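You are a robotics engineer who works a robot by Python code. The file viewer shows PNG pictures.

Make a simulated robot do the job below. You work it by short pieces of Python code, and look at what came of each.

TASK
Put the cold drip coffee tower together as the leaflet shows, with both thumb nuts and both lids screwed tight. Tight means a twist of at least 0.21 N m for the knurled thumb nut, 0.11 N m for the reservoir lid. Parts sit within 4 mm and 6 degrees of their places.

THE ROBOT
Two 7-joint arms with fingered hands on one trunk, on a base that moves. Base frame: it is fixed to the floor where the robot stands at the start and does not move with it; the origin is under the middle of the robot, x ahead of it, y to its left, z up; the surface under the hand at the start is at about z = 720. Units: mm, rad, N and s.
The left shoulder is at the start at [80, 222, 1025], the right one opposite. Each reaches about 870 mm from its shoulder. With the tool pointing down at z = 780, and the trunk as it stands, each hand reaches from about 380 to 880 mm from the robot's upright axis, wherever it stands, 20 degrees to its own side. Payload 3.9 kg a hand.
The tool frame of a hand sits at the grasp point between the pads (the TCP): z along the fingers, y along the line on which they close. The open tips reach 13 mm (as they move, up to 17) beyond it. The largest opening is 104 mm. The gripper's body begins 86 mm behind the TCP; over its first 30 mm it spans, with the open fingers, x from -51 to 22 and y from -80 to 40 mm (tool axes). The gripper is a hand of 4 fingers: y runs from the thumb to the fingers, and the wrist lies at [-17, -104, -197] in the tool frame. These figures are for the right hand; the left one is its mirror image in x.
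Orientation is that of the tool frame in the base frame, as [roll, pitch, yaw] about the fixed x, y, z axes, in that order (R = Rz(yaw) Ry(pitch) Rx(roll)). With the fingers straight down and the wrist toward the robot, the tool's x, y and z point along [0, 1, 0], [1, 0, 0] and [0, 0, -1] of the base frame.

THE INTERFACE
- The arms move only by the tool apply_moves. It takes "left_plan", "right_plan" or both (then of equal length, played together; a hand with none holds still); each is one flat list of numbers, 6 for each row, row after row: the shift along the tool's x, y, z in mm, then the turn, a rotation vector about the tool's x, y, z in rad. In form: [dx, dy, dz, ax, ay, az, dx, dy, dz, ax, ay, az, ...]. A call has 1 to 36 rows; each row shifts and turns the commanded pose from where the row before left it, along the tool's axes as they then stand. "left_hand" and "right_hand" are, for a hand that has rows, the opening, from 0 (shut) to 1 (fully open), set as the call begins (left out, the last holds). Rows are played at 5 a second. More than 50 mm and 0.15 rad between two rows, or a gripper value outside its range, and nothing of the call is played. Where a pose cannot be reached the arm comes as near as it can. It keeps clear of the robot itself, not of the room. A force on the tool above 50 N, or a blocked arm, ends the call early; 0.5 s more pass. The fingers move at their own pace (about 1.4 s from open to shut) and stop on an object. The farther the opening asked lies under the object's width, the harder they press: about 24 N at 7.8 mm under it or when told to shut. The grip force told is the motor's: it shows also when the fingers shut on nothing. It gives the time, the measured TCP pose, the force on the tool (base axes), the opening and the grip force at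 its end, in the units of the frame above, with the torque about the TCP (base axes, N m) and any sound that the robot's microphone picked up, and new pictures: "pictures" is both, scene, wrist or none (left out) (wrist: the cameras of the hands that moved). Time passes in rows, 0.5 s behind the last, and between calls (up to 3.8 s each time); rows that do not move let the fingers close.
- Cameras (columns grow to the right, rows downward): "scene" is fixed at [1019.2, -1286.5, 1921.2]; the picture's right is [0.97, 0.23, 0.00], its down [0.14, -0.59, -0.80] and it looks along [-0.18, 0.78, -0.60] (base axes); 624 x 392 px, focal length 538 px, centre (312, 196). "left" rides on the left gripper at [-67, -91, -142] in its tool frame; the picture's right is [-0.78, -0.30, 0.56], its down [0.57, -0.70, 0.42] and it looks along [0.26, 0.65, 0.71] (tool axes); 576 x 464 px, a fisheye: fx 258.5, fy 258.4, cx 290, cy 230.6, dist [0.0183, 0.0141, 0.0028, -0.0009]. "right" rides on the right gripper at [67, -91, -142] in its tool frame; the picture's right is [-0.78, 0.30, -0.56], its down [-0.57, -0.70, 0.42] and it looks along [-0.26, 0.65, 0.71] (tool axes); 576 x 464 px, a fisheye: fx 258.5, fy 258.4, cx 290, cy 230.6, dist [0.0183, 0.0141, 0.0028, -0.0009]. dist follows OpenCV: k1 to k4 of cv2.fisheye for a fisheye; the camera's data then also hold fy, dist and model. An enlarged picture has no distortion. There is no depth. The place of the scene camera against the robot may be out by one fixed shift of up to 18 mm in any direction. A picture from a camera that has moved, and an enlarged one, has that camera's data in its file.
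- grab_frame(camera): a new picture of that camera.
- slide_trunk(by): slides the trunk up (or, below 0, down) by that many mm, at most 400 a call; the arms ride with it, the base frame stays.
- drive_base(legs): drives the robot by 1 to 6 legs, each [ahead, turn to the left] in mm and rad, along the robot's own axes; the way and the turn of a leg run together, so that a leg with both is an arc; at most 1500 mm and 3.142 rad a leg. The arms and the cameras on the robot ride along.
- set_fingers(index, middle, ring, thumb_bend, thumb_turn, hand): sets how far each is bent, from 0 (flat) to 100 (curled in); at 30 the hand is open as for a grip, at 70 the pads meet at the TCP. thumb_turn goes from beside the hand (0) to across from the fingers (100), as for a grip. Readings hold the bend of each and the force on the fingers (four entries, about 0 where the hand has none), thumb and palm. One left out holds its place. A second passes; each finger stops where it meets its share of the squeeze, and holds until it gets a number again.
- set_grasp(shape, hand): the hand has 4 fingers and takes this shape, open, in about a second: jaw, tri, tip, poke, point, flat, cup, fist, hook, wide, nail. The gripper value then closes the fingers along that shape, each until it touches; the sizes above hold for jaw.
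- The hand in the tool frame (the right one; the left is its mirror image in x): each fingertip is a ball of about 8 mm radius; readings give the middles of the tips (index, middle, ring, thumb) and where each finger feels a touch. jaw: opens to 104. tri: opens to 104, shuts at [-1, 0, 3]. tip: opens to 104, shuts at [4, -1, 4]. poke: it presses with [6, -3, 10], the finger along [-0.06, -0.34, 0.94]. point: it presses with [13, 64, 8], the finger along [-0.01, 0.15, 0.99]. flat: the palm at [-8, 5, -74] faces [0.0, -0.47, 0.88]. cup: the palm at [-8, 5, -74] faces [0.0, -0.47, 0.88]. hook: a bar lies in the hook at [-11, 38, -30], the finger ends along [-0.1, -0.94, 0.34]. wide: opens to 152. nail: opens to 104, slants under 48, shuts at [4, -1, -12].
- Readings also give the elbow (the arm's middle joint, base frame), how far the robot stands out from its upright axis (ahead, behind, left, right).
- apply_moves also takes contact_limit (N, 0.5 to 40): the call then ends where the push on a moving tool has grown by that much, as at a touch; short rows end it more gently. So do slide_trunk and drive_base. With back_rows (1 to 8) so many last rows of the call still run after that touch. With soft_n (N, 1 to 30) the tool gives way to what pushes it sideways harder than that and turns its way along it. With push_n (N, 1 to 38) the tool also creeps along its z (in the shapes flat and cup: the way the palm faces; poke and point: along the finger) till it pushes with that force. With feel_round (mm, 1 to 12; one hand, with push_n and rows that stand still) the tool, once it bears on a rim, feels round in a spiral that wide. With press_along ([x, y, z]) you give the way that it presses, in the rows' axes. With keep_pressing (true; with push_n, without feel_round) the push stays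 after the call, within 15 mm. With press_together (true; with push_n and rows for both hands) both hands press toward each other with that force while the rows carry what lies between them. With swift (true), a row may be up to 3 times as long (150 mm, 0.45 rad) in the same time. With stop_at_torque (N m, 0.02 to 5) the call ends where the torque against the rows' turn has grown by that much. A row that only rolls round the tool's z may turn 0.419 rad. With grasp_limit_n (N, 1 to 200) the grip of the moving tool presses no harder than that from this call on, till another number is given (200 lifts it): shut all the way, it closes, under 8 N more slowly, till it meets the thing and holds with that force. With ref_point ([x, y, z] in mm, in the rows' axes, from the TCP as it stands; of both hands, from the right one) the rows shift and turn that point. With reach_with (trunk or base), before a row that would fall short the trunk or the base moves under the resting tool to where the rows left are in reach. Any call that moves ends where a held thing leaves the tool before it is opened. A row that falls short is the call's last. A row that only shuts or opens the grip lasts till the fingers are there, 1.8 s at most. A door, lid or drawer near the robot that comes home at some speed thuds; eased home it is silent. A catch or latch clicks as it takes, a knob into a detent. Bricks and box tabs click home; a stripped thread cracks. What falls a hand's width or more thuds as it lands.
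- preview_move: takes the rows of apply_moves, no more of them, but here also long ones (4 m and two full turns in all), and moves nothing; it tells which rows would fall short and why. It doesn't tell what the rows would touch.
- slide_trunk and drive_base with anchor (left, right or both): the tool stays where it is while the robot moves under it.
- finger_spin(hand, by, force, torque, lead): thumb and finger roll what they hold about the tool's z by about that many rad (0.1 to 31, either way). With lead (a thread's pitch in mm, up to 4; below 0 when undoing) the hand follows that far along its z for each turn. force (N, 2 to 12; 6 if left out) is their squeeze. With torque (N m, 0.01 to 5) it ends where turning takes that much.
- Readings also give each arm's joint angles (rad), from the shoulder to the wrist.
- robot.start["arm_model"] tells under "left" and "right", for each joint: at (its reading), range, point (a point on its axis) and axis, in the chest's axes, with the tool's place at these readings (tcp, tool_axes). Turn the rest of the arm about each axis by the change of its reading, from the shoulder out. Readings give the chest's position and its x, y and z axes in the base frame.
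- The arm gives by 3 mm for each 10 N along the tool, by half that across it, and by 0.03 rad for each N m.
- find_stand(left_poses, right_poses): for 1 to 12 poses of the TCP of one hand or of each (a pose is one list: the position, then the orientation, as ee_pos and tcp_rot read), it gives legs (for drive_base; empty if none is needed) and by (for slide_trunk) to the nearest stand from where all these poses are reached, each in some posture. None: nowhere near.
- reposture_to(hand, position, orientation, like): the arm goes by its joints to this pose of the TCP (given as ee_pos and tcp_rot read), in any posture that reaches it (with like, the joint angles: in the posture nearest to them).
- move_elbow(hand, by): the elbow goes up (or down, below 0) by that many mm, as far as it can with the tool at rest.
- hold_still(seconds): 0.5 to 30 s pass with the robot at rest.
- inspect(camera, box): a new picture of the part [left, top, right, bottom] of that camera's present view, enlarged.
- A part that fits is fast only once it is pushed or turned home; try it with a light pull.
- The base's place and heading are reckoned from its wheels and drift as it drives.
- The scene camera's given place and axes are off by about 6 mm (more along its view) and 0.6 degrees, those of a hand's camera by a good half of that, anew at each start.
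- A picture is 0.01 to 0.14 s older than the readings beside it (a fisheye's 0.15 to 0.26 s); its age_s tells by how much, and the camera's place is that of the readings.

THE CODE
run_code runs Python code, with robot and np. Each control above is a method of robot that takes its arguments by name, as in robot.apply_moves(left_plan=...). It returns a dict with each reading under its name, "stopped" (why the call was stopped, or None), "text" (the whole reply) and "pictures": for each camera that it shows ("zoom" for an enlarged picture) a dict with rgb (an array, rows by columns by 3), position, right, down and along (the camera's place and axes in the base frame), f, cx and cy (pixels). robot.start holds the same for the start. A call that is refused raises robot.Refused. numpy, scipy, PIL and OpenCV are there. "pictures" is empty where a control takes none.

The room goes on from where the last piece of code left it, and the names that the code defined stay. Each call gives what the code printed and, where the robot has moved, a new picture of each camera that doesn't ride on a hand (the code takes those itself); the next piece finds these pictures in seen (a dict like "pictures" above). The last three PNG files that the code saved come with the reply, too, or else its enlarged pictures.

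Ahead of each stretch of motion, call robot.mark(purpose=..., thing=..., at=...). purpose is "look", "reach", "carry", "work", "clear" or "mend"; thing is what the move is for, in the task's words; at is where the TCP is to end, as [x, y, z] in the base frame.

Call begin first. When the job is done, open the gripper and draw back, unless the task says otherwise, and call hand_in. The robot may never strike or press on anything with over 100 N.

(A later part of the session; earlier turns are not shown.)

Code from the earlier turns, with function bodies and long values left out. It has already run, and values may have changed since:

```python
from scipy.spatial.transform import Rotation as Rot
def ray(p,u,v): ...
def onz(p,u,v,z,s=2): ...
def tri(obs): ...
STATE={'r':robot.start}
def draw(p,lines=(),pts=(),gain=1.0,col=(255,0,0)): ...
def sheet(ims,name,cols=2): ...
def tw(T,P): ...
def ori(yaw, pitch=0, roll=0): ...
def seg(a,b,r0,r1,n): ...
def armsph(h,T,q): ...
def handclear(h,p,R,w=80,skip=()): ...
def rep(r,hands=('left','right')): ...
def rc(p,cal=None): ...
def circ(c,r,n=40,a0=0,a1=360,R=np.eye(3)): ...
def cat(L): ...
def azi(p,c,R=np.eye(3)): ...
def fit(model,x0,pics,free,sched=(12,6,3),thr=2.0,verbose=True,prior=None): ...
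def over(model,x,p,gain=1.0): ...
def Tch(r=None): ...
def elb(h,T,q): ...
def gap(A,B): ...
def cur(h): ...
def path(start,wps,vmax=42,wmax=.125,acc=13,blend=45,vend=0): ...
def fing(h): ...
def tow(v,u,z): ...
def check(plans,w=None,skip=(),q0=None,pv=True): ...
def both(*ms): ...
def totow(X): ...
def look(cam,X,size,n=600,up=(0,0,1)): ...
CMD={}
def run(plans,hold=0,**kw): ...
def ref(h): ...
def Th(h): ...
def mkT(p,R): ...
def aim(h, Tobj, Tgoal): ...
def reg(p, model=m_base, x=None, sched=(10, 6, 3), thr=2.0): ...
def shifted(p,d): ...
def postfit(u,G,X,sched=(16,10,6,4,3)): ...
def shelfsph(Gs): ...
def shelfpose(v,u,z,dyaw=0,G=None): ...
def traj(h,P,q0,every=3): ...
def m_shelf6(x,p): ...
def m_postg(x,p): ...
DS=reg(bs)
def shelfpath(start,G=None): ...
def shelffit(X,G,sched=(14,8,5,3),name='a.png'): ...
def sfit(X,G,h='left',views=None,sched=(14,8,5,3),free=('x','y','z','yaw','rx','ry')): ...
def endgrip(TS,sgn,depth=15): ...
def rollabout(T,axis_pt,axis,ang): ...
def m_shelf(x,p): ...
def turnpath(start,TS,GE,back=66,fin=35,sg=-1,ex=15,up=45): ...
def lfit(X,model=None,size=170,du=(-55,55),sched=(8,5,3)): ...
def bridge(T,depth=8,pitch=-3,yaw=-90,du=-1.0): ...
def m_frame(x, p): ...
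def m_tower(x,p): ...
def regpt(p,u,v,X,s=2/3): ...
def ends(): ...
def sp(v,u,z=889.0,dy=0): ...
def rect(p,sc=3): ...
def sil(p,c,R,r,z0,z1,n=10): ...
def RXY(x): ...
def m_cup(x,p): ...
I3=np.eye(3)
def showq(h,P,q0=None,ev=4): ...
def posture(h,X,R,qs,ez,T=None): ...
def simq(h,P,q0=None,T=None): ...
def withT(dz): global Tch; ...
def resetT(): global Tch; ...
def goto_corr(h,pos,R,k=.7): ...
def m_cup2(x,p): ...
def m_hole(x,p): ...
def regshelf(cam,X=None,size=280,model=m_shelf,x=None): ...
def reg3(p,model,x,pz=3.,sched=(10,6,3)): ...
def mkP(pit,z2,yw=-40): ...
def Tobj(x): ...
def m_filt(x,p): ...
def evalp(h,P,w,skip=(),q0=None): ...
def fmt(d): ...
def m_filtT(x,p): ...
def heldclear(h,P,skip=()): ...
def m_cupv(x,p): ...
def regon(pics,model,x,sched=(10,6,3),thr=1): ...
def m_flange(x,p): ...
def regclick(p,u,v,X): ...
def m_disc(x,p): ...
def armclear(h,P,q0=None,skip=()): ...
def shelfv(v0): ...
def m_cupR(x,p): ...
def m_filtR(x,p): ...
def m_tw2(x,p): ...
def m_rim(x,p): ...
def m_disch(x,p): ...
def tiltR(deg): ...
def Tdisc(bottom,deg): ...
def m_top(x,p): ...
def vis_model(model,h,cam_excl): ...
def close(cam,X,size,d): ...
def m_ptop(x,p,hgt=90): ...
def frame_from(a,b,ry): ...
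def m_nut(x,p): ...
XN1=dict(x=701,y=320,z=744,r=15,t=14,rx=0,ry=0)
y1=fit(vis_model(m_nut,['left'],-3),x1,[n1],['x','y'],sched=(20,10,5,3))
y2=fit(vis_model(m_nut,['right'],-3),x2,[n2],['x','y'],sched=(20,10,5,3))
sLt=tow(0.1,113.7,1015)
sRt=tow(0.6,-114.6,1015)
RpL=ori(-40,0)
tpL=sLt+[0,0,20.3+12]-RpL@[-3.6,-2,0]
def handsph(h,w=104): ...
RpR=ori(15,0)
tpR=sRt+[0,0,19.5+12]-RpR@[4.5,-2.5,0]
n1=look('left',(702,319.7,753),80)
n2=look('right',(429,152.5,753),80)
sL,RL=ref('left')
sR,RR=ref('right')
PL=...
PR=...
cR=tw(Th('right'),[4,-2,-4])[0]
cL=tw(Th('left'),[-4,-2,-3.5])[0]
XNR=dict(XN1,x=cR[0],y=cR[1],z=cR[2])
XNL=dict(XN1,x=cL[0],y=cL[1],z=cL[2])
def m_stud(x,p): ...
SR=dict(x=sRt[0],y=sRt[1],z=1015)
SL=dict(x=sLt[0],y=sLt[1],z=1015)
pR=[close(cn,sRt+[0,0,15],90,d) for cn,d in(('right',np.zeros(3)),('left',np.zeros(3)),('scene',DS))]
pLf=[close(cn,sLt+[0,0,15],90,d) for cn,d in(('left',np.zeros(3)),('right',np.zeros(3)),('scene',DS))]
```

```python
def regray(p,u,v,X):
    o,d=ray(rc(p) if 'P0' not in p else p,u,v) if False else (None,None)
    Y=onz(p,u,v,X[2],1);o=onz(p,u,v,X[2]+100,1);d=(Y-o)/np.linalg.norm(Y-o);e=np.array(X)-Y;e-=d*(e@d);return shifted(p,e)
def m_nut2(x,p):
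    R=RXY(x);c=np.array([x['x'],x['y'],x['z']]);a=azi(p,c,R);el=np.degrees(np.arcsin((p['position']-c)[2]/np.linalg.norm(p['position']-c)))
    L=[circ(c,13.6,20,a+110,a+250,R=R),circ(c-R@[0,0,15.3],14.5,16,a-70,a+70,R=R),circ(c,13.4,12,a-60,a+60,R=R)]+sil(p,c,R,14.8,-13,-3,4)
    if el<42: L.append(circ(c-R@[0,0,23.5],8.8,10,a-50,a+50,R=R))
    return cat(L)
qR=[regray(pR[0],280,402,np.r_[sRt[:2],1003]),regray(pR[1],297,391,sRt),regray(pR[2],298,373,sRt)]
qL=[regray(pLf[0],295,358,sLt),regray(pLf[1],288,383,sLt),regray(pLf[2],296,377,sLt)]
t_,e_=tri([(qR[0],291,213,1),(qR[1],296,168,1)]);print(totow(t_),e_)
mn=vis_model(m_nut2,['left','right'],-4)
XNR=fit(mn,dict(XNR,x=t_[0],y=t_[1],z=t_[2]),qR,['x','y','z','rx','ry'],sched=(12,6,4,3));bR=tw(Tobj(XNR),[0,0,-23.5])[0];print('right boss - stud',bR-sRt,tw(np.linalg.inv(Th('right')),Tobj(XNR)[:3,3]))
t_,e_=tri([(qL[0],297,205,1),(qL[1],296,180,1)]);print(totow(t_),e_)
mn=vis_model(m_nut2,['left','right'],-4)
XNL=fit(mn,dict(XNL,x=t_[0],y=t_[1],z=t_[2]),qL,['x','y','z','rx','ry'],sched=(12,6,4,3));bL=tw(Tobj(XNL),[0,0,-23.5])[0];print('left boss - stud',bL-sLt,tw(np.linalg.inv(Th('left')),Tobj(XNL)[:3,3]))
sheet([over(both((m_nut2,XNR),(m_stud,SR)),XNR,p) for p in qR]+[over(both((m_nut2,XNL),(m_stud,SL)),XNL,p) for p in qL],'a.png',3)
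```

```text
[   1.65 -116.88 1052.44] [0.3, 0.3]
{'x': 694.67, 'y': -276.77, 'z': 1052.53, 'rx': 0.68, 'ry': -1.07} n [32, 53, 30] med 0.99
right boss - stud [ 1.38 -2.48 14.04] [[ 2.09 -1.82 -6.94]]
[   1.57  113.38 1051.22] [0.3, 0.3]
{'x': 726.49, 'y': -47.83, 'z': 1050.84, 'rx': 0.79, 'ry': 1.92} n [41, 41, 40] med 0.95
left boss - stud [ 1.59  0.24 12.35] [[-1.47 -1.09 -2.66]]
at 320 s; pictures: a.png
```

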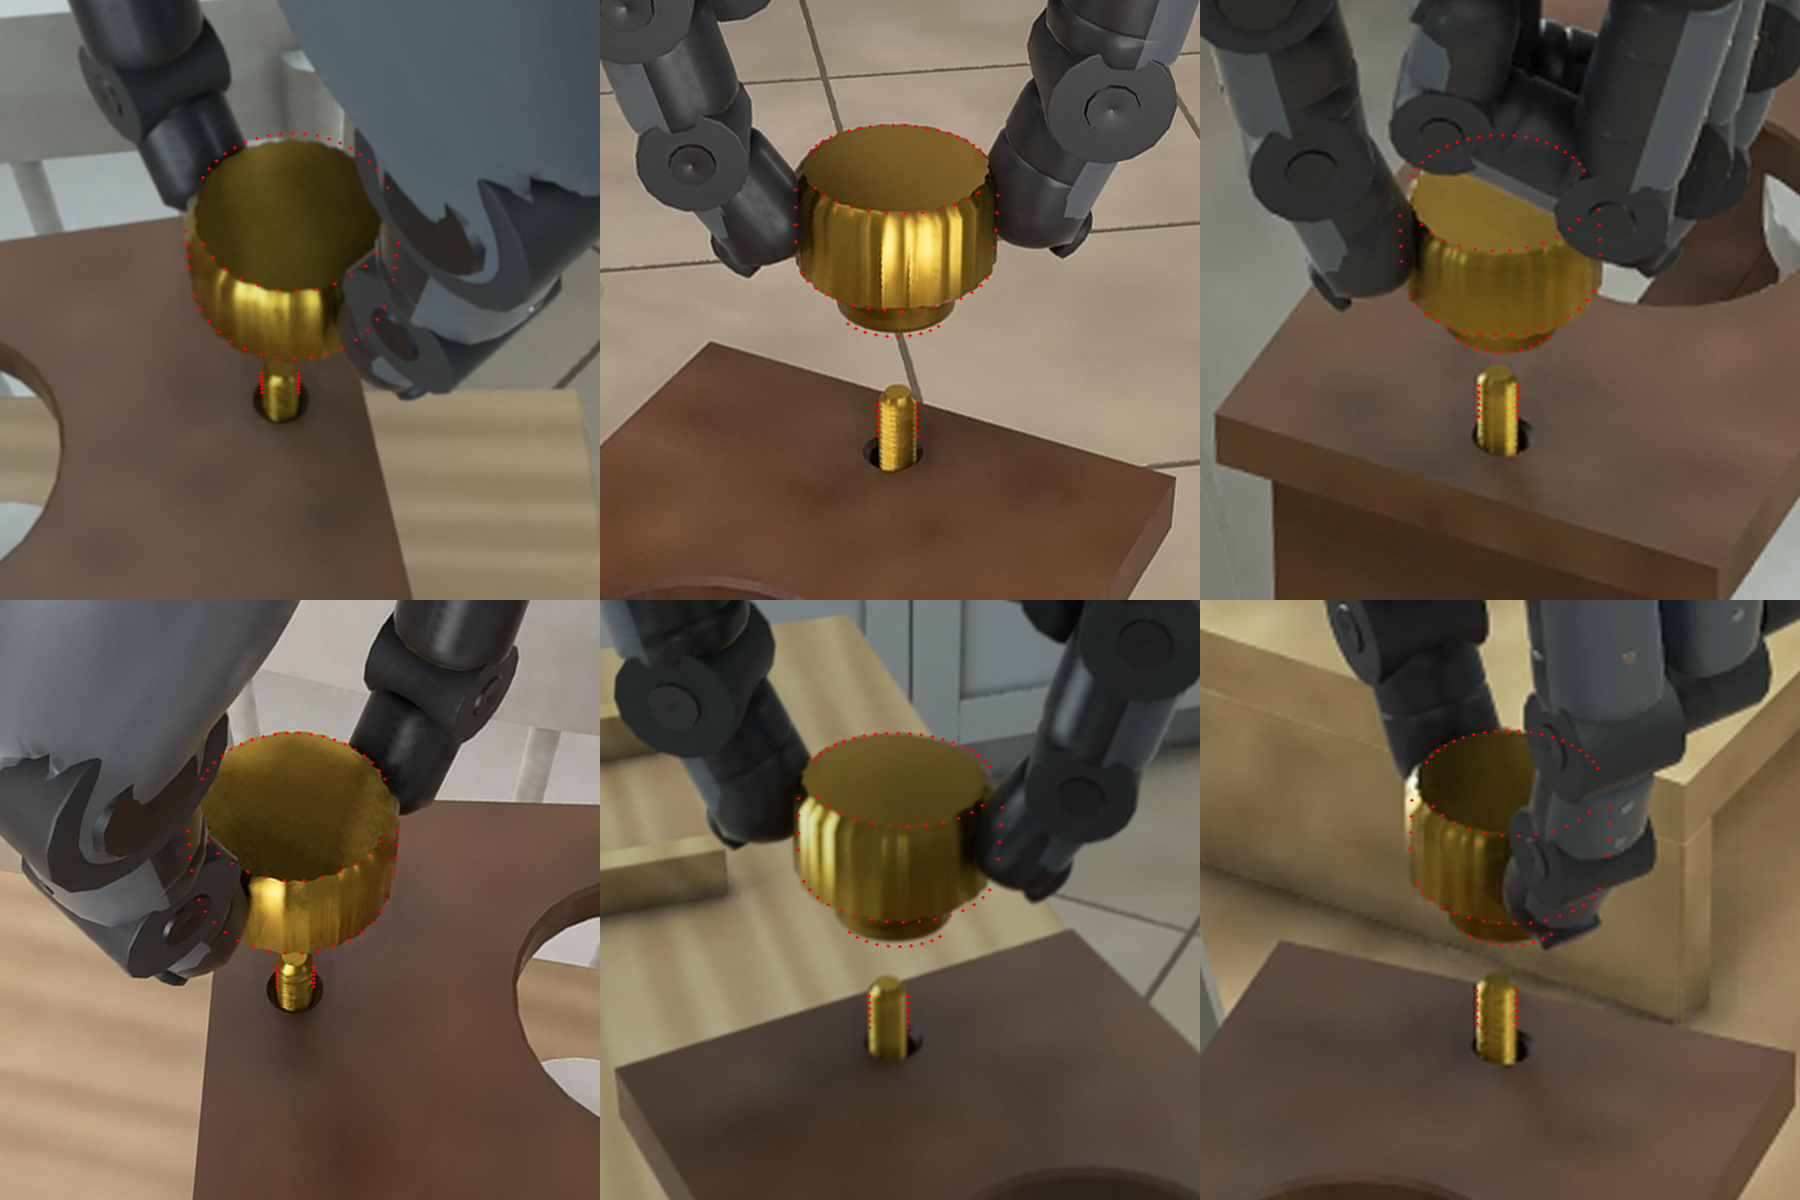

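```python
XNL.update(x=XNL['x']-.35,ry=1.3);XNR.update(rx=.5,ry=-.7)
pl_,Rl_=aim('left',Tobj(XNL),mkT(sLt+[0,0,22.7+3.5],I3));pr2,Rr_=aim('right',Tobj(XNR),mkT(sRt+[0,0,22.7+3.5],I3))
TLN=np.linalg.inv(Th('left'))@Tobj(XNL);TRN=np.linalg.inv(Th('right'))@Tobj(XNR)
r=run({'left':path(ref('left'),[(pl_,Rl_)],vmax=5,acc=4),'right':path(ref('right'),[(pr2,Rr_)],vmax=5,acc=4)},hold=1)
def xof(x,T): rv=np.degrees(Rot.from_matrix(T[:3,:3]).as_rotvec());zz=T[:3,2];return dict(x,x=T[0,3],y=T[1,3],z=T[2,3],rx=-np.degrees(zz[1]),ry=np.degrees(zz[0]))
def m_nut2(x,p):
    R=RXY(x);c=np.array([x['x'],x['y'],x['z']]);a=azi(p,c,R);el=np.degrees(np.arcsin((p['position']-c)[2]/np.linalg.norm(p['position']-c)))
    L=[circ(c,13.6,20,a+110,a+250,R=R),circ(c-R@[0,0,15.3],14.5,16,a-70,a+70,R=R),circ(c,13.4,12,a-60,a+60,R=R)]+sil(p,c,R,14.8,-13,-3,4)
    if el<42: L.append(circ(c-R@[0,0,22.7],8.6,10,a-50,a+50,R=R))
    return cat(L)
pR=[close(cn,sRt+[0,0,8],70,d) for cn,d in(('left',np.zeros(3)),('scene',DS))];pLf=[close(cn,sLt+[0,0,8],70,d) for cn,d in(('right',np.zeros(3)),('scene',DS))]
def vline(p,X): return draw(rc(p),lines=[np.array([np.r_[X[:2],990],np.r_[X[:2],1050]])])
sheet([vline(p,sRt) for p in pR]+[vline(p,sLt) for p in pLf],'a.png',2)
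```

```text
t 320.8 stopped None
  left [727.3, -47.7, 1038.2] yaw/pitch/roll -39.8 2.0 0.5 F [0.0, -0.4, -1.4] M [-0.01, 0.0, -0.01] w 23.0 gf 11.6 
    q [1.21, 1.011, -1.36, 2.122, 0.745, -1.065, 1.183] elbow [601.6, 381.5, 1263.3]
  right [695.7, -276.4, 1034.9] yaw/pitch/roll 15.1 -0.7 -0.2 F [0.1, 0.4, -0.8] M [0.0, 0.0, 0.03] w 24.2 gf 11.6 
    q [1.414, 1.424, -1.63, 2.04, 1.269, -0.604, 0.543] elbow [282.4, -427.6, 1336.6]
   miss [ 1.13 -0.91  0.04] [-0.12 -0.24  0.17]
   miss [-0.43 -1.09  0.19] [0.04 0.   0.07]
   {'left_touch': [[-8.1, 11.3, 3.8], None, None, [-0.9, -15.6, 3.3]], 'right_touch': [[7.6, 13.3, 4.0], None, None, [2.2, -16.2, 3.4]]}
at 321 s; pictures: scene, a.png
```

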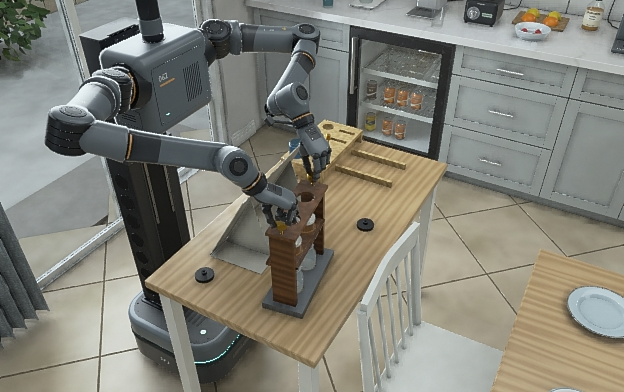

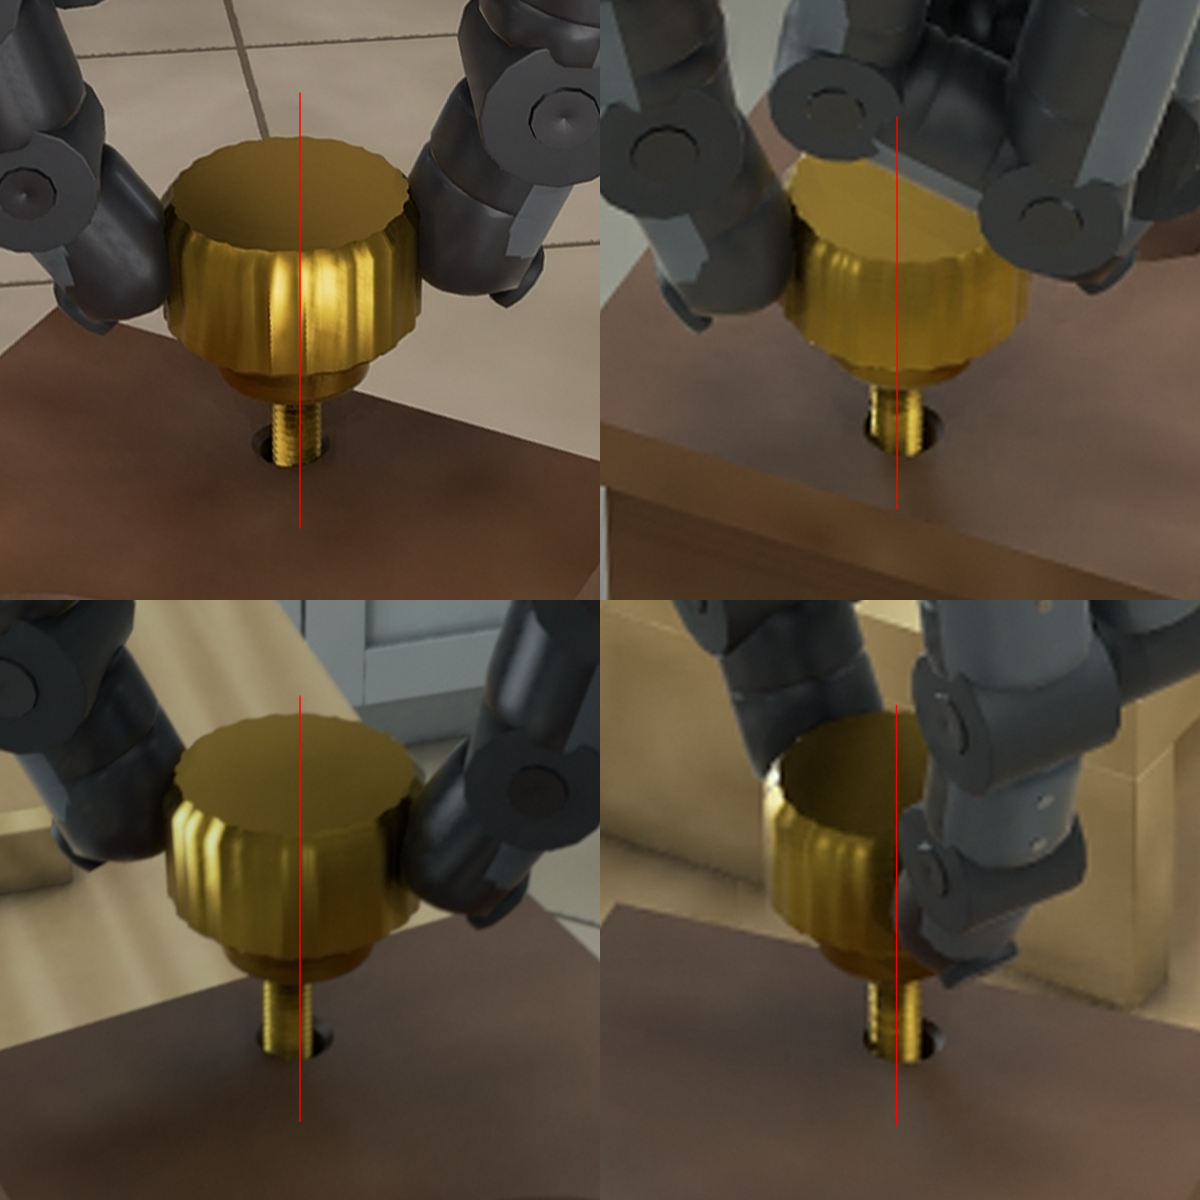

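```python
s,Rs=ref('left');d=np.array([-.2,1.2,0]);robot.mark(purpose='carry',thing='first thumb nut',at=list(s+d-[0,0,7]))
r=run({'left':[(s+d-[0,0,z],Rs) for z in(1,3,5,7,9,11)]},contact_limit=2.5);print('left boss z',tw(Th('left')@TLN,[0,0,-22.7]))
s,Rs=ref('right');d=np.array([-.4,0,0]);robot.mark(purpose='carry',thing='second thumb nut',at=list(s+d-[0,0,7]))
r=run({'right':[(s+d-[0,0,z],Rs) for z in(1,3,5,7,9,11)]},contact_limit=2.5);print('right boss z',tw(Th('right')@TRN,[0,0,-22.7]))
def nutpics():
    pR=[close(cn,sRt+[0,0,5],70,d) for cn,d in(('left',np.zeros(3)),('scene',DS))];pLf=[close(cn,sLt+[0,0,5],70,d) for cn,d in(('right',np.zeros(3)),('scene',DS))]
    sheet([vline(p,sRt) for p in pR]+[vline(p,sLt) for p in pLf],'a.png',2);return pR,pLf
pR,pLf=nutpics()
```

```text
t 322.7 stopped None
  left [725.1, -46.1, 1026.7] yaw/pitch/roll -39.9 1.9 0.5 F [1.2, 0.2, -1.4] M [0.04, 0.02, 0.02] w 23.0 gf 11.5 
    q [1.187, 1.004, -1.37, 2.117, 0.714, -1.054, 1.192] elbow [599.8, 383.3, 1255.9]
   miss [-0.87 -0.51 -0.46] [-0.01 -0.19  0.05]
   {'left_touch': [[-8.1, 13.0, 4.1], None, None, [-1.1, -14.9, 2.6]]}
left boss z [[ 722.85  -46.49 1006.6 ]]
t 324.6 stopped stopped in row 6 (right hand): the force on the tool changed by as much as was asked; the commanded pose now lies on the row's line, as far along as the tool got
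  right [695.8, -275.6, 1025.1] yaw/pitch/roll 15.1 -0.5 -0.2 F [0.0, -0.9, 0.1] M [0.0, -0.01, -0.04] w 24.6 gf 12.0 
    q [1.395, 1.415, -1.632, 2.033, 1.241, -0.592, 0.559] elbow [282.8, -424.8, 1335.0]
   {'right_touch': [[7.1, 13.2, 3.9], None, None, [0.3, -15.6, 3.5]], 'stopped in row 6 (right hand)': "the force on the tool changed by as much as was asked; the commanded pose now lies on the row's line, as far along as the tool got"}
right boss z [[ 693.55 -274.01 1009.35]]
at 325 s; pictures: scene, a.png
```

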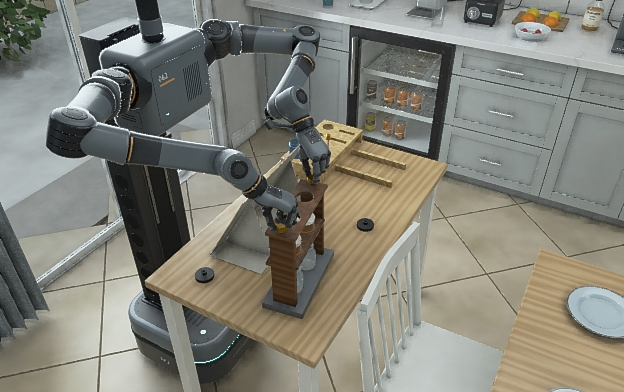

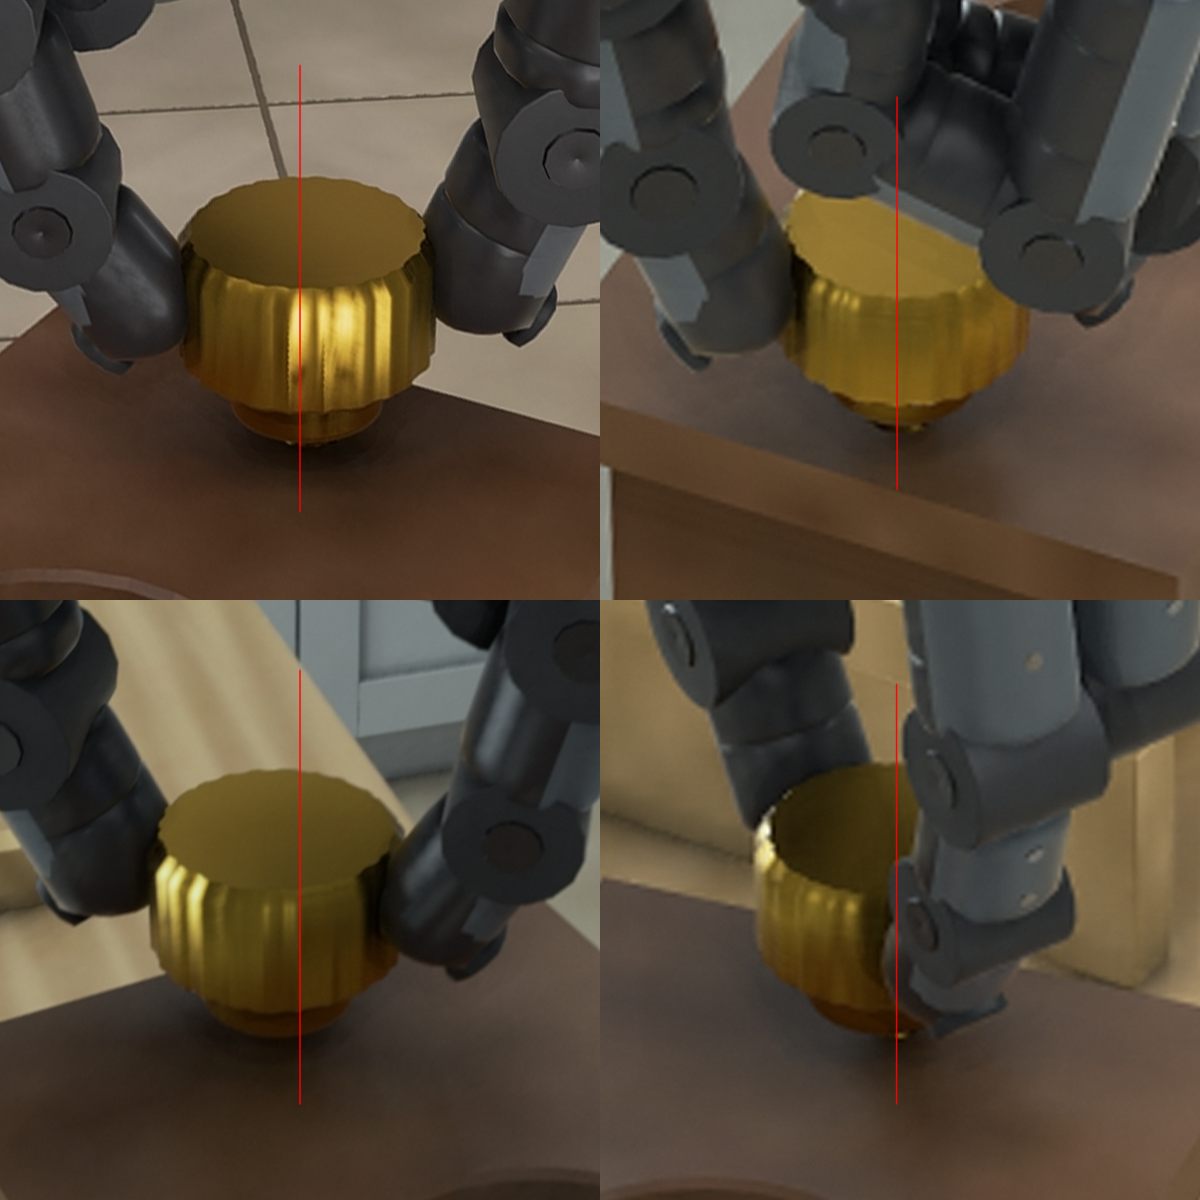

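```python
def nutfit(h,z0=None,show=True):
    st=sLt if h=='left' else sRt;oth='right' if h=='left' else 'left'
    pp=[close(oth,st+[0,0,5],70,np.zeros(3)),close('scene',st+[0,0,5],70,DS)]
    # register the hand camera on the top board
    x=dict(XN1,x=st[0],y=st[1],z=z0,rx=0,ry=0);out=[]
    for p in pp:
        y=fit(vis_model(m_nut2,['left','right'],-4),x,[p],['x','y','z'],sched=(25,12,6,3),prior={'x':.6,'y':.6},verbose=False);out.append((round(y['z'],2),y))
    print(h,'top z by other hand / scene',[o[0] for o in out],[np.round([o[1]['x']-st[0],o[1]['y']-st[1]],1) for o in out])
    return [over(m_nut2,o[1],p) for o,p in zip(out,pp)]
ims=nutfit('right',1031)+nutfit('left',1030)
s,Rs=ref('left');r=run({'left':[(s+[.7,-.5,-z],Rs) for z in(1,2,3,4)]},contact_limit=2.5);print('left boss z',tw(Th('left')@TLN,[0,0,-22.7]))
ims+=nutfit('left',1029)
sheet(ims,'a.png',2)
```

```text
right top z by other hand / scene [np.float64(1030.11), np.float64(1030.97)] [array([-1.4,  1.5]), array([ 0.8, -0. ])]
left top z by other hand / scene [np.float64(1029.85), np.float64(1034.39)] [array([-2.3,  1.4]), array([ 0.2, -7.3])]
t 325.7 stopped stopped in row 3 (left hand): the force on the tool changed by as much as was asked; the commanded pose now lies on the row's line, as far along as the tool got
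  left [725.8, -47.3, 1027.2] yaw/pitch/roll -39.9 1.9 0.5 F [0.9, 1.7, -0.1] M [0.05, 0.03, 0.01] w 23.7 gf 12.1 
    q [1.187, 1.0, -1.37, 2.112, 0.716, -1.054, 1.189] elbow [602.7, 383.3, 1253.2]
   {'left_touch': [[-7.7, 12.3, 4.9], None, None, [-0.8, -17.1, 3.2]], 'stopped in row 3 (left hand)': "the force on the tool changed by as much as was asked; the commanded pose now lies on the row's line, as far along as the tool got"}
left boss z [[ 723.55  -47.69 1007.1 ]]
left top z by other hand / scene [np.float64(1029.48), np.float64(1029.3)] [array([-1.3,  1.8]), array([-0.9, -0.2])]
at 326 s; pictures: scene, a.png
```

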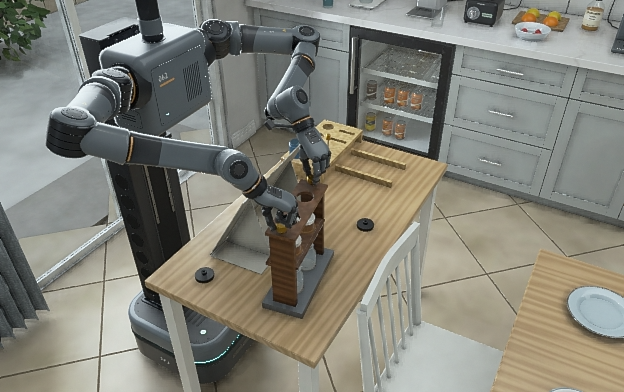

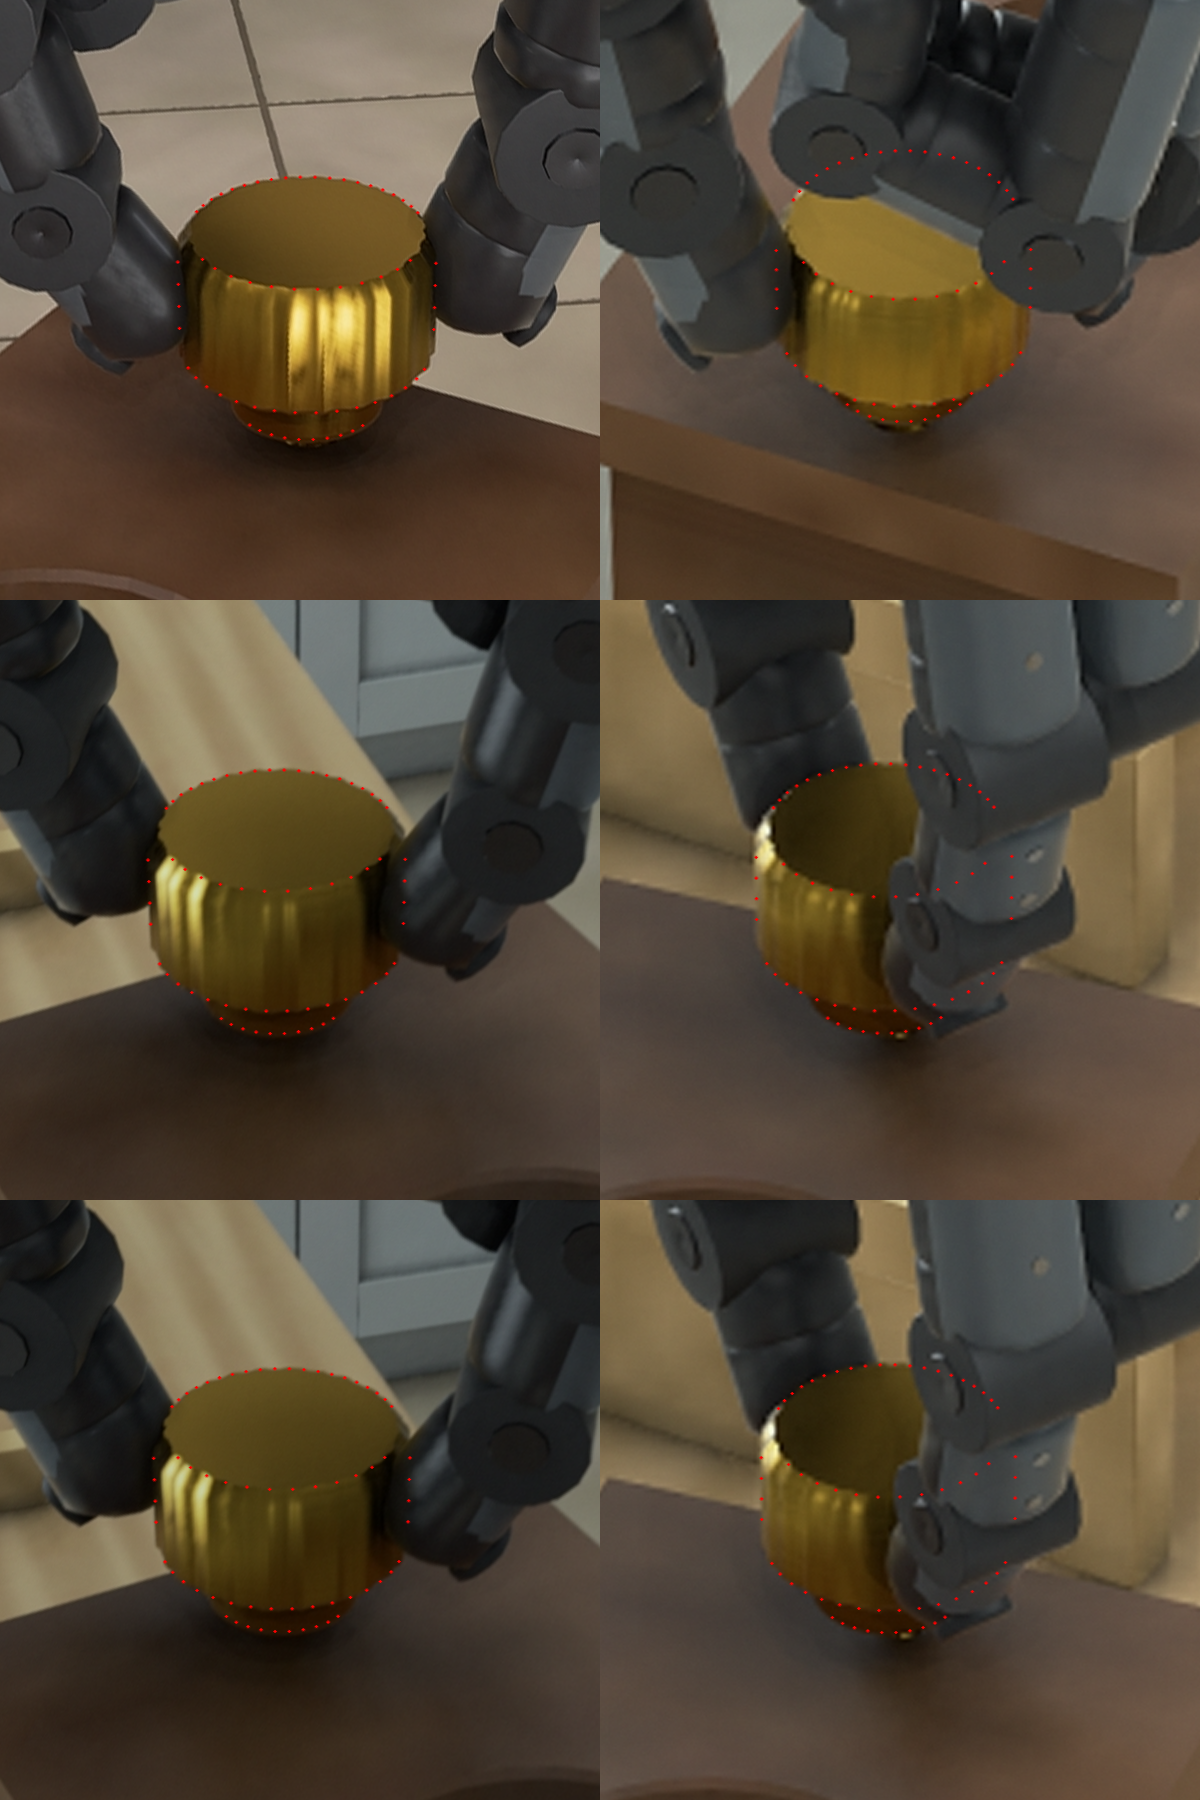

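```python
robot.mark(purpose='work',thing='first thumb nut',at=list(cur('left')[0]-[0,0,4]))
r=robot.finger_spin(hand='left',by=6.28,force=6,torque=0.28,lead=1.0);rep(r,('left',));CMD.clear();fing('left')
print({k:v for k,v in r.items() if k not in robot.start and k not in('text','pictures')});print(r['text'][:400])
sheet(nutfit('left',1028.5),'a.png',2)
```

```text
t 347.0 stopped None
  left [726.7, -47.0, 1026.0] yaw/pitch/roll 140.1 -1.8 -0.7 F [-0.6, 0.1, 0.7] M [-0.03, 0.01, -0.04] w 31.8 gf 0.0 
    q [1.485, 0.337, -1.311, 1.051, 1.881, -2.011, -2.482] elbow [609.1, 176.9, 1270.5]
left tips [[-9.1, 24.4, 4.5], [10.6, -3.9, -46.7], [29.1, -6.6, -53.6], [0.3, -25.9, 3.4]] ff [0.1, 0.1, 0.1, 0.0, 0.0, 0.1] bend [57.0, 93.0, 95.0, 57.0, 100.0] tip
{'left_mean force': [-0.55, 0.24, 0.0], 'right_mean force': [-0.11, -0.24, 0.59], 'right_touch': [[7.2, 13.4, 3.8], None, None, [2.1, -16.3, 3.2]], 'fingers rolled': 6.283, 'strokes': 3}
t: 347.0
left_ee_pos: [726.7, -47.0, 1026.0]
left_tcp_rot: [-3.11, 0.013, -2.267]
left_contact_force: [-0.6, 0.1, 0.7]
left_mean force: [-0.55, 0.24, 0.0]
left_ft_torque: [-0.03, 0.01, -0.04]
left_grip_width: 31.8
left_gripper_force: 0.0
left_shape: tip
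left_bend: [57.0, 93.0, 95.0, 57.0, 100.0]
left_finger forces: [0.1, 0.1, 0.1, 0.0, 0.0, 0.1]
left_fingertips: [[-9.1, 24.4, 4.5], [10.6, -3.9, -4
left top z by other hand / scene [np.float64(1028.61), np.float64(1028.67)] [array([-0.6,  2.3]), array([ 0.1, -0. ])]
at 347 s; pictures: scene, a.png
```

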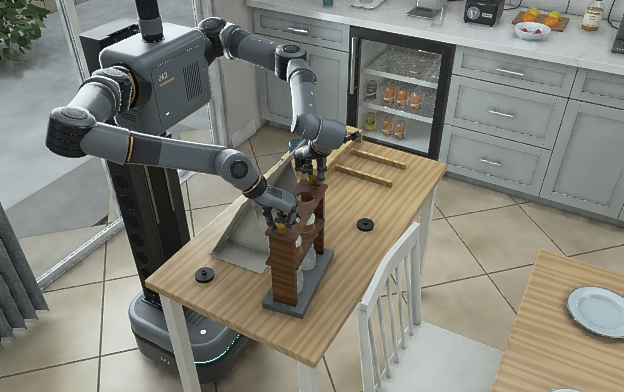

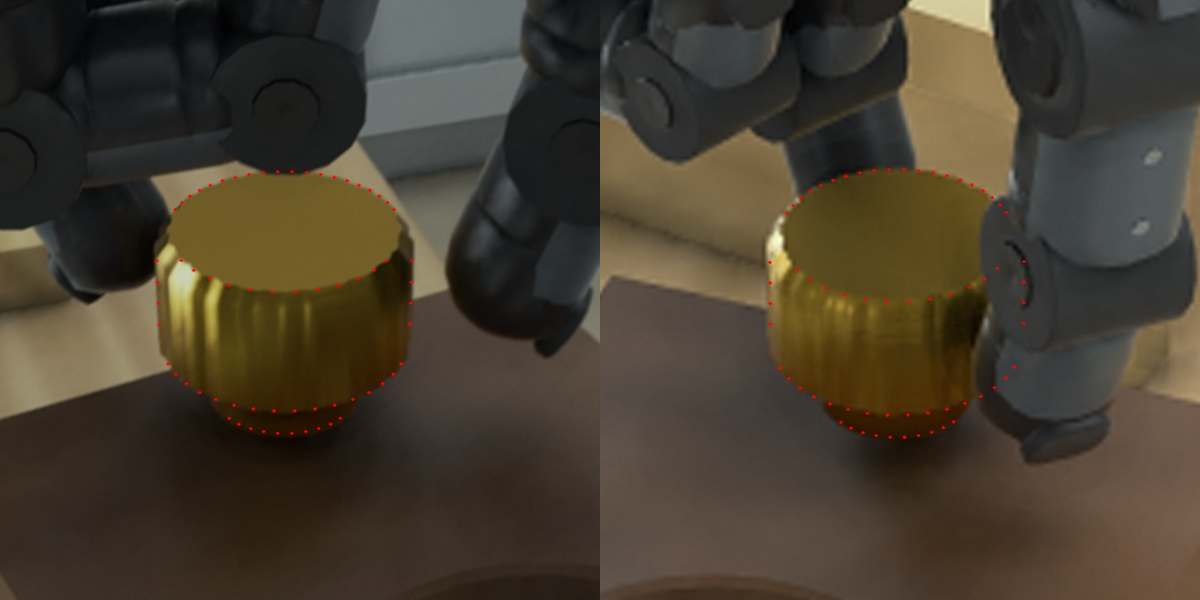

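```python
r=robot.finger_spin(hand='left',by=26,force=8,torque=0.30,lead=1.0);rep(r,('left','right'));CMD.clear();fing('left')
print({k:v for k,v in r.items() if k not in robot.start and k not in('text','pictures')});print(r['text'][-500:])
sheet(nutfit('left',1026)+[look('scene',tow(0,0,900),380),look('right',tow(0,30,900),380)],'a.png',2)
```

```text
t 409.2 stopped None
  left [725.2, -47.1, 1022.4] yaw/pitch/roll 119.8 -1.5 -1.4 F [0.1, 1.0, -0.3] M [0.0, 0.0, -0.02] w 32.7 gf 0.1 
    q [1.557, 0.347, -1.438, 1.161, 1.838, -2.007, -2.756] elbow [610.1, 173.0, 1284.8]
  right [695.8, -275.5, 1025.0] yaw/pitch/roll 15.2 -0.5 -0.2 F [-0.3, -0.1, -0.7] M [0.01, 0.0, 0.0] w 23.8 gf 11.8 
    q [1.403, 1.421, -1.628, 2.039, 1.257, -0.599, 0.55] elbow [284.2, -424.3, 1333.7]
left tips [[-9.0, 22.2, 4.4], [10.6, -3.9, -46.7], [29.1, -6.6, -53.6], [-0.2, -23.9, 1.7]] ff [0.1, 0.0, 0.0, 0.0, 0.1, 0.0] bend [59.0, 93.0, 95.0, 58.0, 100.0] tip
{'left_mean force': [-0.06, 0.04, 0.11], 'right_mean force': [-0.15, -0.04, 0.26], 'right_touch': [[7.2, 12.8, 4.5], None, None, [1.3, -15.8, 3.2]], 'fingers rolled': 16.057, 'strokes': 6}
 [-29.7, -4.1, -65.2], [-0.1, -21.4, 2.6]]
right_touch: [[7.2, 12.8, 4.5], -, -, [1.3, -15.8, 3.2]]
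right_joint angles: [1.403, 1.421, -1.628, 2.039, 1.257, -0.599, 0.55]
right_elbow: [284.2, -424.3, 1333.7]
trunk travel left (down, up): [-728.0, 212.0]
robot x, y, heading: [184.1, 86.0, -0.289]
stands out: [691.0, 235.0, 291.0, 540.0]
chest position: [186.7, 87.7, 1269.6]
chest axes: [[0.9578, -0.2874, -0.0002], [0.2874, 0.9578, 0.0002], [0.0001, -0.0002, 1.0]]
fingers rolled: 16.057
strokes: 6
left top z by other hand / scene [np.float64(1026.49), np.float64(1026.37)] [array([-0.8,  2.1]), array([0.1, 0. ])]
at 409 s; pictures: scene, a.png
```

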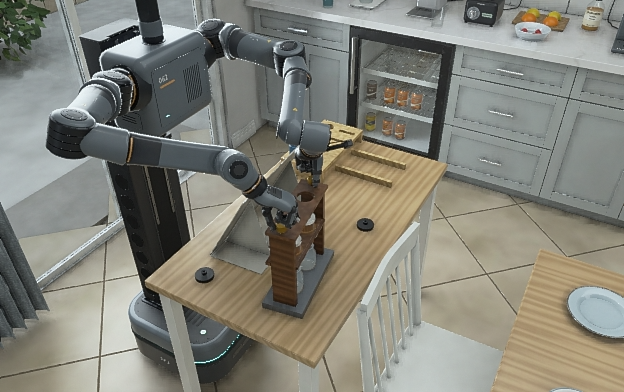

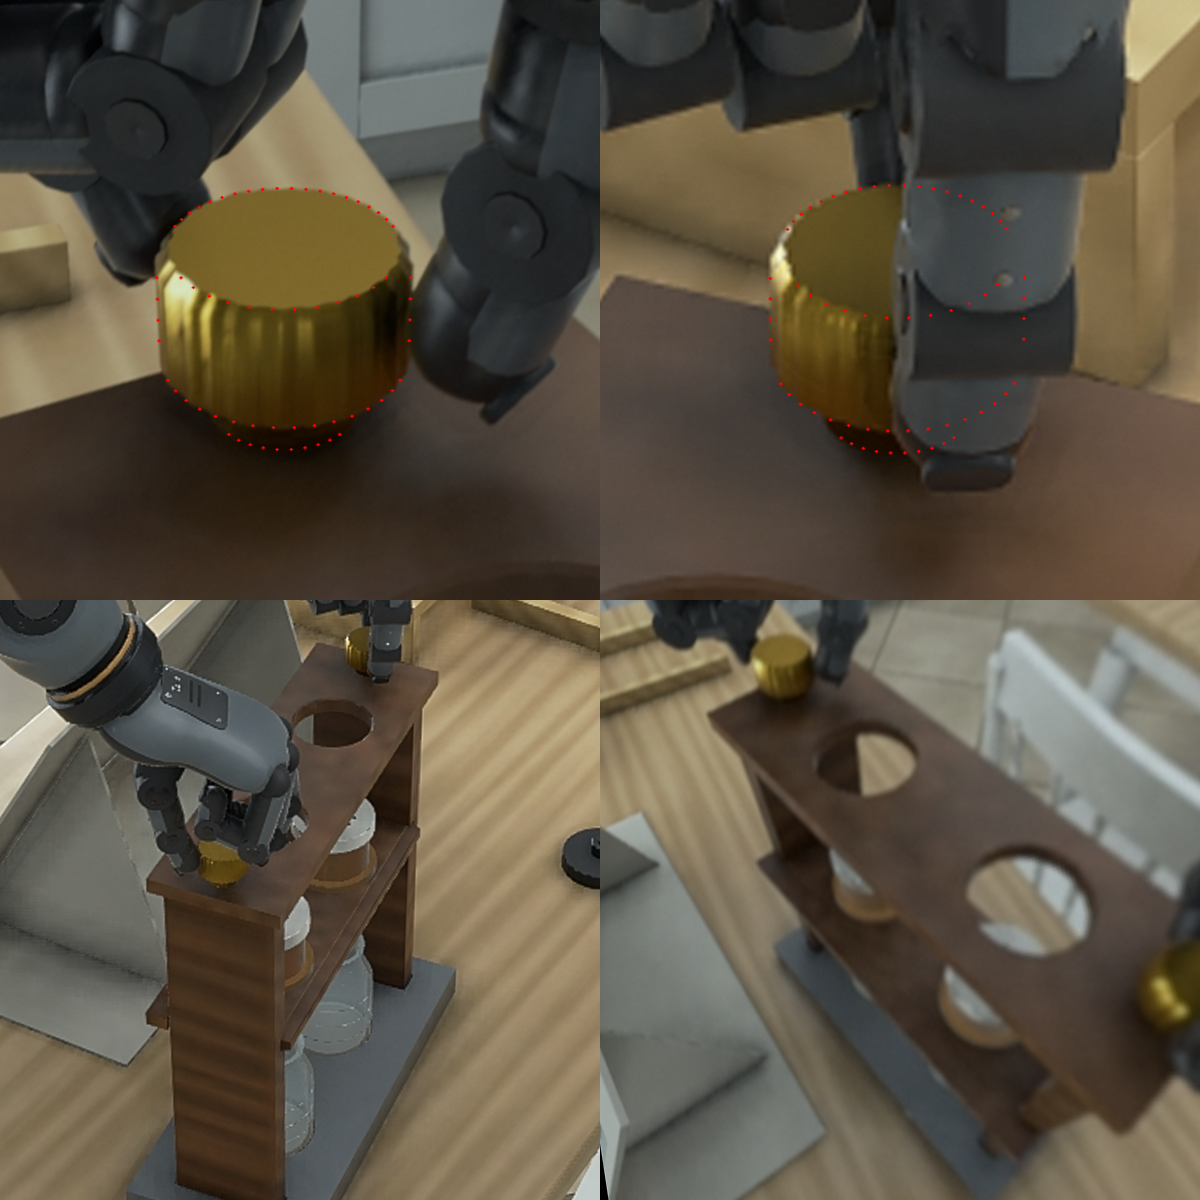

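```python
print(r['stopped']);print([l for l in r['text'].split('\n') if not l.startswith(('left_','right_'))]);print([k for k in r.keys()])
```

```text
None
['t: 409.2', 'trunk travel left (down, up): [-728.0, 212.0]', 'robot x, y, heading: [184.1, 86.0, -0.289]', 'stands out: [691.0, 235.0, 291.0, 540.0]', 'chest position: [186.7, 87.7, 1269.6]', 'chest axes: [[0.9578, -0.2874, -0.0002], [0.2874, 0.9578, 0.0002], [0.0001, -0.0002, 1.0]]', 'fingers rolled: 16.057', 'strokes: 6']
['stopped', 'text', 't', 'left_ee_pos', 'left_tcp_rot', 'left_contact_force', 'left_mean force', 'left_ft_torque', 'left_grip_width', 'left_gripper_force', 'left_shape', 'left_bend', 'left_finger forces', 'left_fingertips', 'left_joint angles', 'left_elbow', 'right_ee_pos', 'right_tcp_rot', 'right_contact_force', 'right_mean force', 'right_ft_torque', 'right_grip_width', 'right_gripper_force', 'right_shape', 'right_bend', 'right_finger forces', 'right_fingertips', 'right_touch', 'right_joint angles', 'right_elbow', 'trunk travel left (down, up)', 'robot x, y, heading', 'stands out', 'chest position', 'chest axes', 'fingers rolled', 'strokes', 'pictures']
at 409 s; pictures: none, as the robot has not moved
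```

```python
def spinP(h,c,off,y0,y1,dz=0,pit=0,step=15):
    n=max(1,int(np.ceil(abs(y1-y0)/step)));return [(np.array(c)+[0,0,dz*t]-ori(y0+(y1-y0)*t,pit)@np.array(off),ori(y0+(y1-y0)*t,pit)) for t in np.linspace(0,1,n+1)[1:]]
print(tw(np.linalg.inv(Th('left')),np.r_[sLt[:2],1019]),tw(np.linalg.inv(Th('right')),np.r_[sRt[:2],1022]))
P=spinP('left',np.r_[sLt[:2],1019],[-4.3,-1.5,3.5],-240,90);Q,em=simq('left',P)
for (p,R),q,y in zip(P[::2],Q[::2],np.arange(-225,91,30)): 
    S=handsph('left',30).copy();S[:,:3]=S[:,:3]@R.T+p;S=np.vstack([S,armsph('left',Tch(),q)]);pr_,Rr=cur('right');S2=handsph('right',25).copy();S2[:,:3]=S2[:,:3]@Rr.T+pr_;S2=np.vstack([S2,armsph('right',Tch(),np.array(STATE['r']['right_joint angles']))])
    print(y,q,elb('left',Tch(),q).round(),round(gap(S,S2)))
for y1 in(220,-120):
    P=spinP('right',np.r_[sRt[:2],1022],[4.3,-1.5,3.5],15,y1);Q,em=simq('right',P);print(em)
    for q,y in zip(Q[1::2],np.linspace(15,y1,len(P)+1)[2::2]): print(round(y),q,elb('right',Tch(),q).round())
```

```text
[[1.34 0.07 3.37]] [[ 1.99 -1.58  3.01]]
-225 [ 1.58  0.32 -1.45  1.03  2.   -1.98 -2.59] [ 606.  162. 1287.] 121
-195 [ 1.54  0.39 -1.39  0.99  2.16 -1.85 -2.18] [ 613.  184. 1284.] 148
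-165 [ 1.5   0.57 -1.38  1.16  2.27 -1.58 -1.74] [ 624.  236. 1288.] 143
-135 [ 1.48  0.78 -1.42  1.43  2.28 -1.19 -1.3 ] [ 625.  296. 1302.] 135
-105 [ 1.57  0.96 -1.59  1.73  2.15 -0.75 -0.73] [ 614.  340. 1334.] 146
-75 [ 1.93  0.97 -2.11  1.99  1.54 -0.27  0.4 ] [ 594.  327. 1411.] 146
-45 [ 1.76  1.02 -1.98  2.09  0.83 -0.65  1.39] [ 602.  348. 1375.] 154
-15 [ 1.74  0.91 -1.9   2.11  0.86 -1.08  1.88] [ 612.  318. 1366.] 106
15 [ 1.74  0.74 -1.82  2.01  1.09 -1.43  2.28] [ 618.  269. 1359.] 72
45 [ 1.72  0.58 -1.73  1.8   1.37 -1.68  2.63] [ 618.  224. 1344.] 73
75 [ 1.68  0.45 -1.65  1.53  1.63 -1.86  2.96] [ 613.  189. 1324.] 67
0.20706646275094373
44 [ 1.4   1.35 -1.51  1.82  2.   -0.7  -0.51] [ 304. -419. 1329.]
74 [ 1.33  1.18 -1.35  1.52  2.25 -1.1  -1.16] [ 344. -405. 1304.]
103 [ 1.35  0.98 -1.3   1.24  2.27 -1.49 -1.61] [ 392. -374. 1288.]
132 [ 1.4   0.79 -1.31  1.04  2.18 -1.8  -2.03] [ 431. -336. 1281.]
161 [ 1.43  0.68 -1.36  1.02  2.03 -1.98 -2.44] [ 451. -310. 1280.]
191 [ 1.52  0.69 -1.53  1.17  1.92 -1.98 -2.84] [ 454. -305. 1300.]
220 [ 1.48  0.76 -1.5   1.44  1.63 -1.98 -2.97] [ 440. -325. 1295.]
0.0018993171738196828
-15 [ 1.34  1.39 -1.6   2.12  0.83 -0.9   1.34] [ 290. -425. 1320.]
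-45 [ 1.35  1.25 -1.57  2.1   0.83 -1.32  1.84] [ 327. -412. 1309.]
-75 [ 1.37  1.07 -1.52  1.97  1.01 -1.67  2.26] [ 373. -388. 1297.]
-105 [ 1.37  0.9  -1.44  1.75  1.25 -1.92  2.65] [ 409. -359. 1282.]
at 409 s; pictures: none, as the robot has not moved
```

```python
def nut_in_tool(h,ztop):
    st=sLt if h=='left' else sRt;p=look(h,np.r_[st[:2],ztop-7],80)
    x=fit(vis_model(m_nut2,[h],-4),dict(XN1,x=st[0],y=st[1],z=ztop),[p],['x','y'],sched=(30,15,8,4),verbose=False)
    t=tw(np.linalg.inv(Th(h)),[x['x'],x['y'],ztop-7.5])[0];print(h,'nut in tool',t,'world',np.round([x['x'],x['y']],1));return t,over(m_nut2,x,p)
tL,i1=nut_in_tool('left',1026.4);tR,i2=nut_in_tool('right',1030.3);sheet([i1,i2],'a.png')
```

```text
left nut in tool [0.01 1.57 3.46] world [724.5 -45.8]
Traceback (most recent call last):
  File "code226", line 5, in <module>
    tL,i1=nut_in_tool('left',1026.4);tR,i2=nut_in_tool('right',1030.3);sheet([i1,i2],'a.png')
                                           ~~~~~~~~~~~^^^^^^^^^^^^^^^^
  File "code226", line 3, in nut_in_tool
    x=fit(vis_model(m_nut2,[h],-4),dict(XN1,x=st[0],y=st[1],z=ztop),[p],['x','y'],sched=(30,15,8,4),verbose=False)
  File "code20", line 37, in fit
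    s=least_squares(res,[x[k] for k in free],loss='cauchy',f_scale=max(.7,w/5),diff_step=None,x_scale=1.0)
  File "code20", line 34, in res
    o=[((proj(p,model(y,p)[0])-m)*nr).sum(1)[ok] for p,(m,nr,ok) in zip(pc,E)]
         ~~~~~~~~~~~~~~~~~~~~~^~
ValueError: operands could not be broadcast together with shapes (66,2) (39,2)
at 409 s; pictures: 1097_zoom.png, 1098_zoom.png
```

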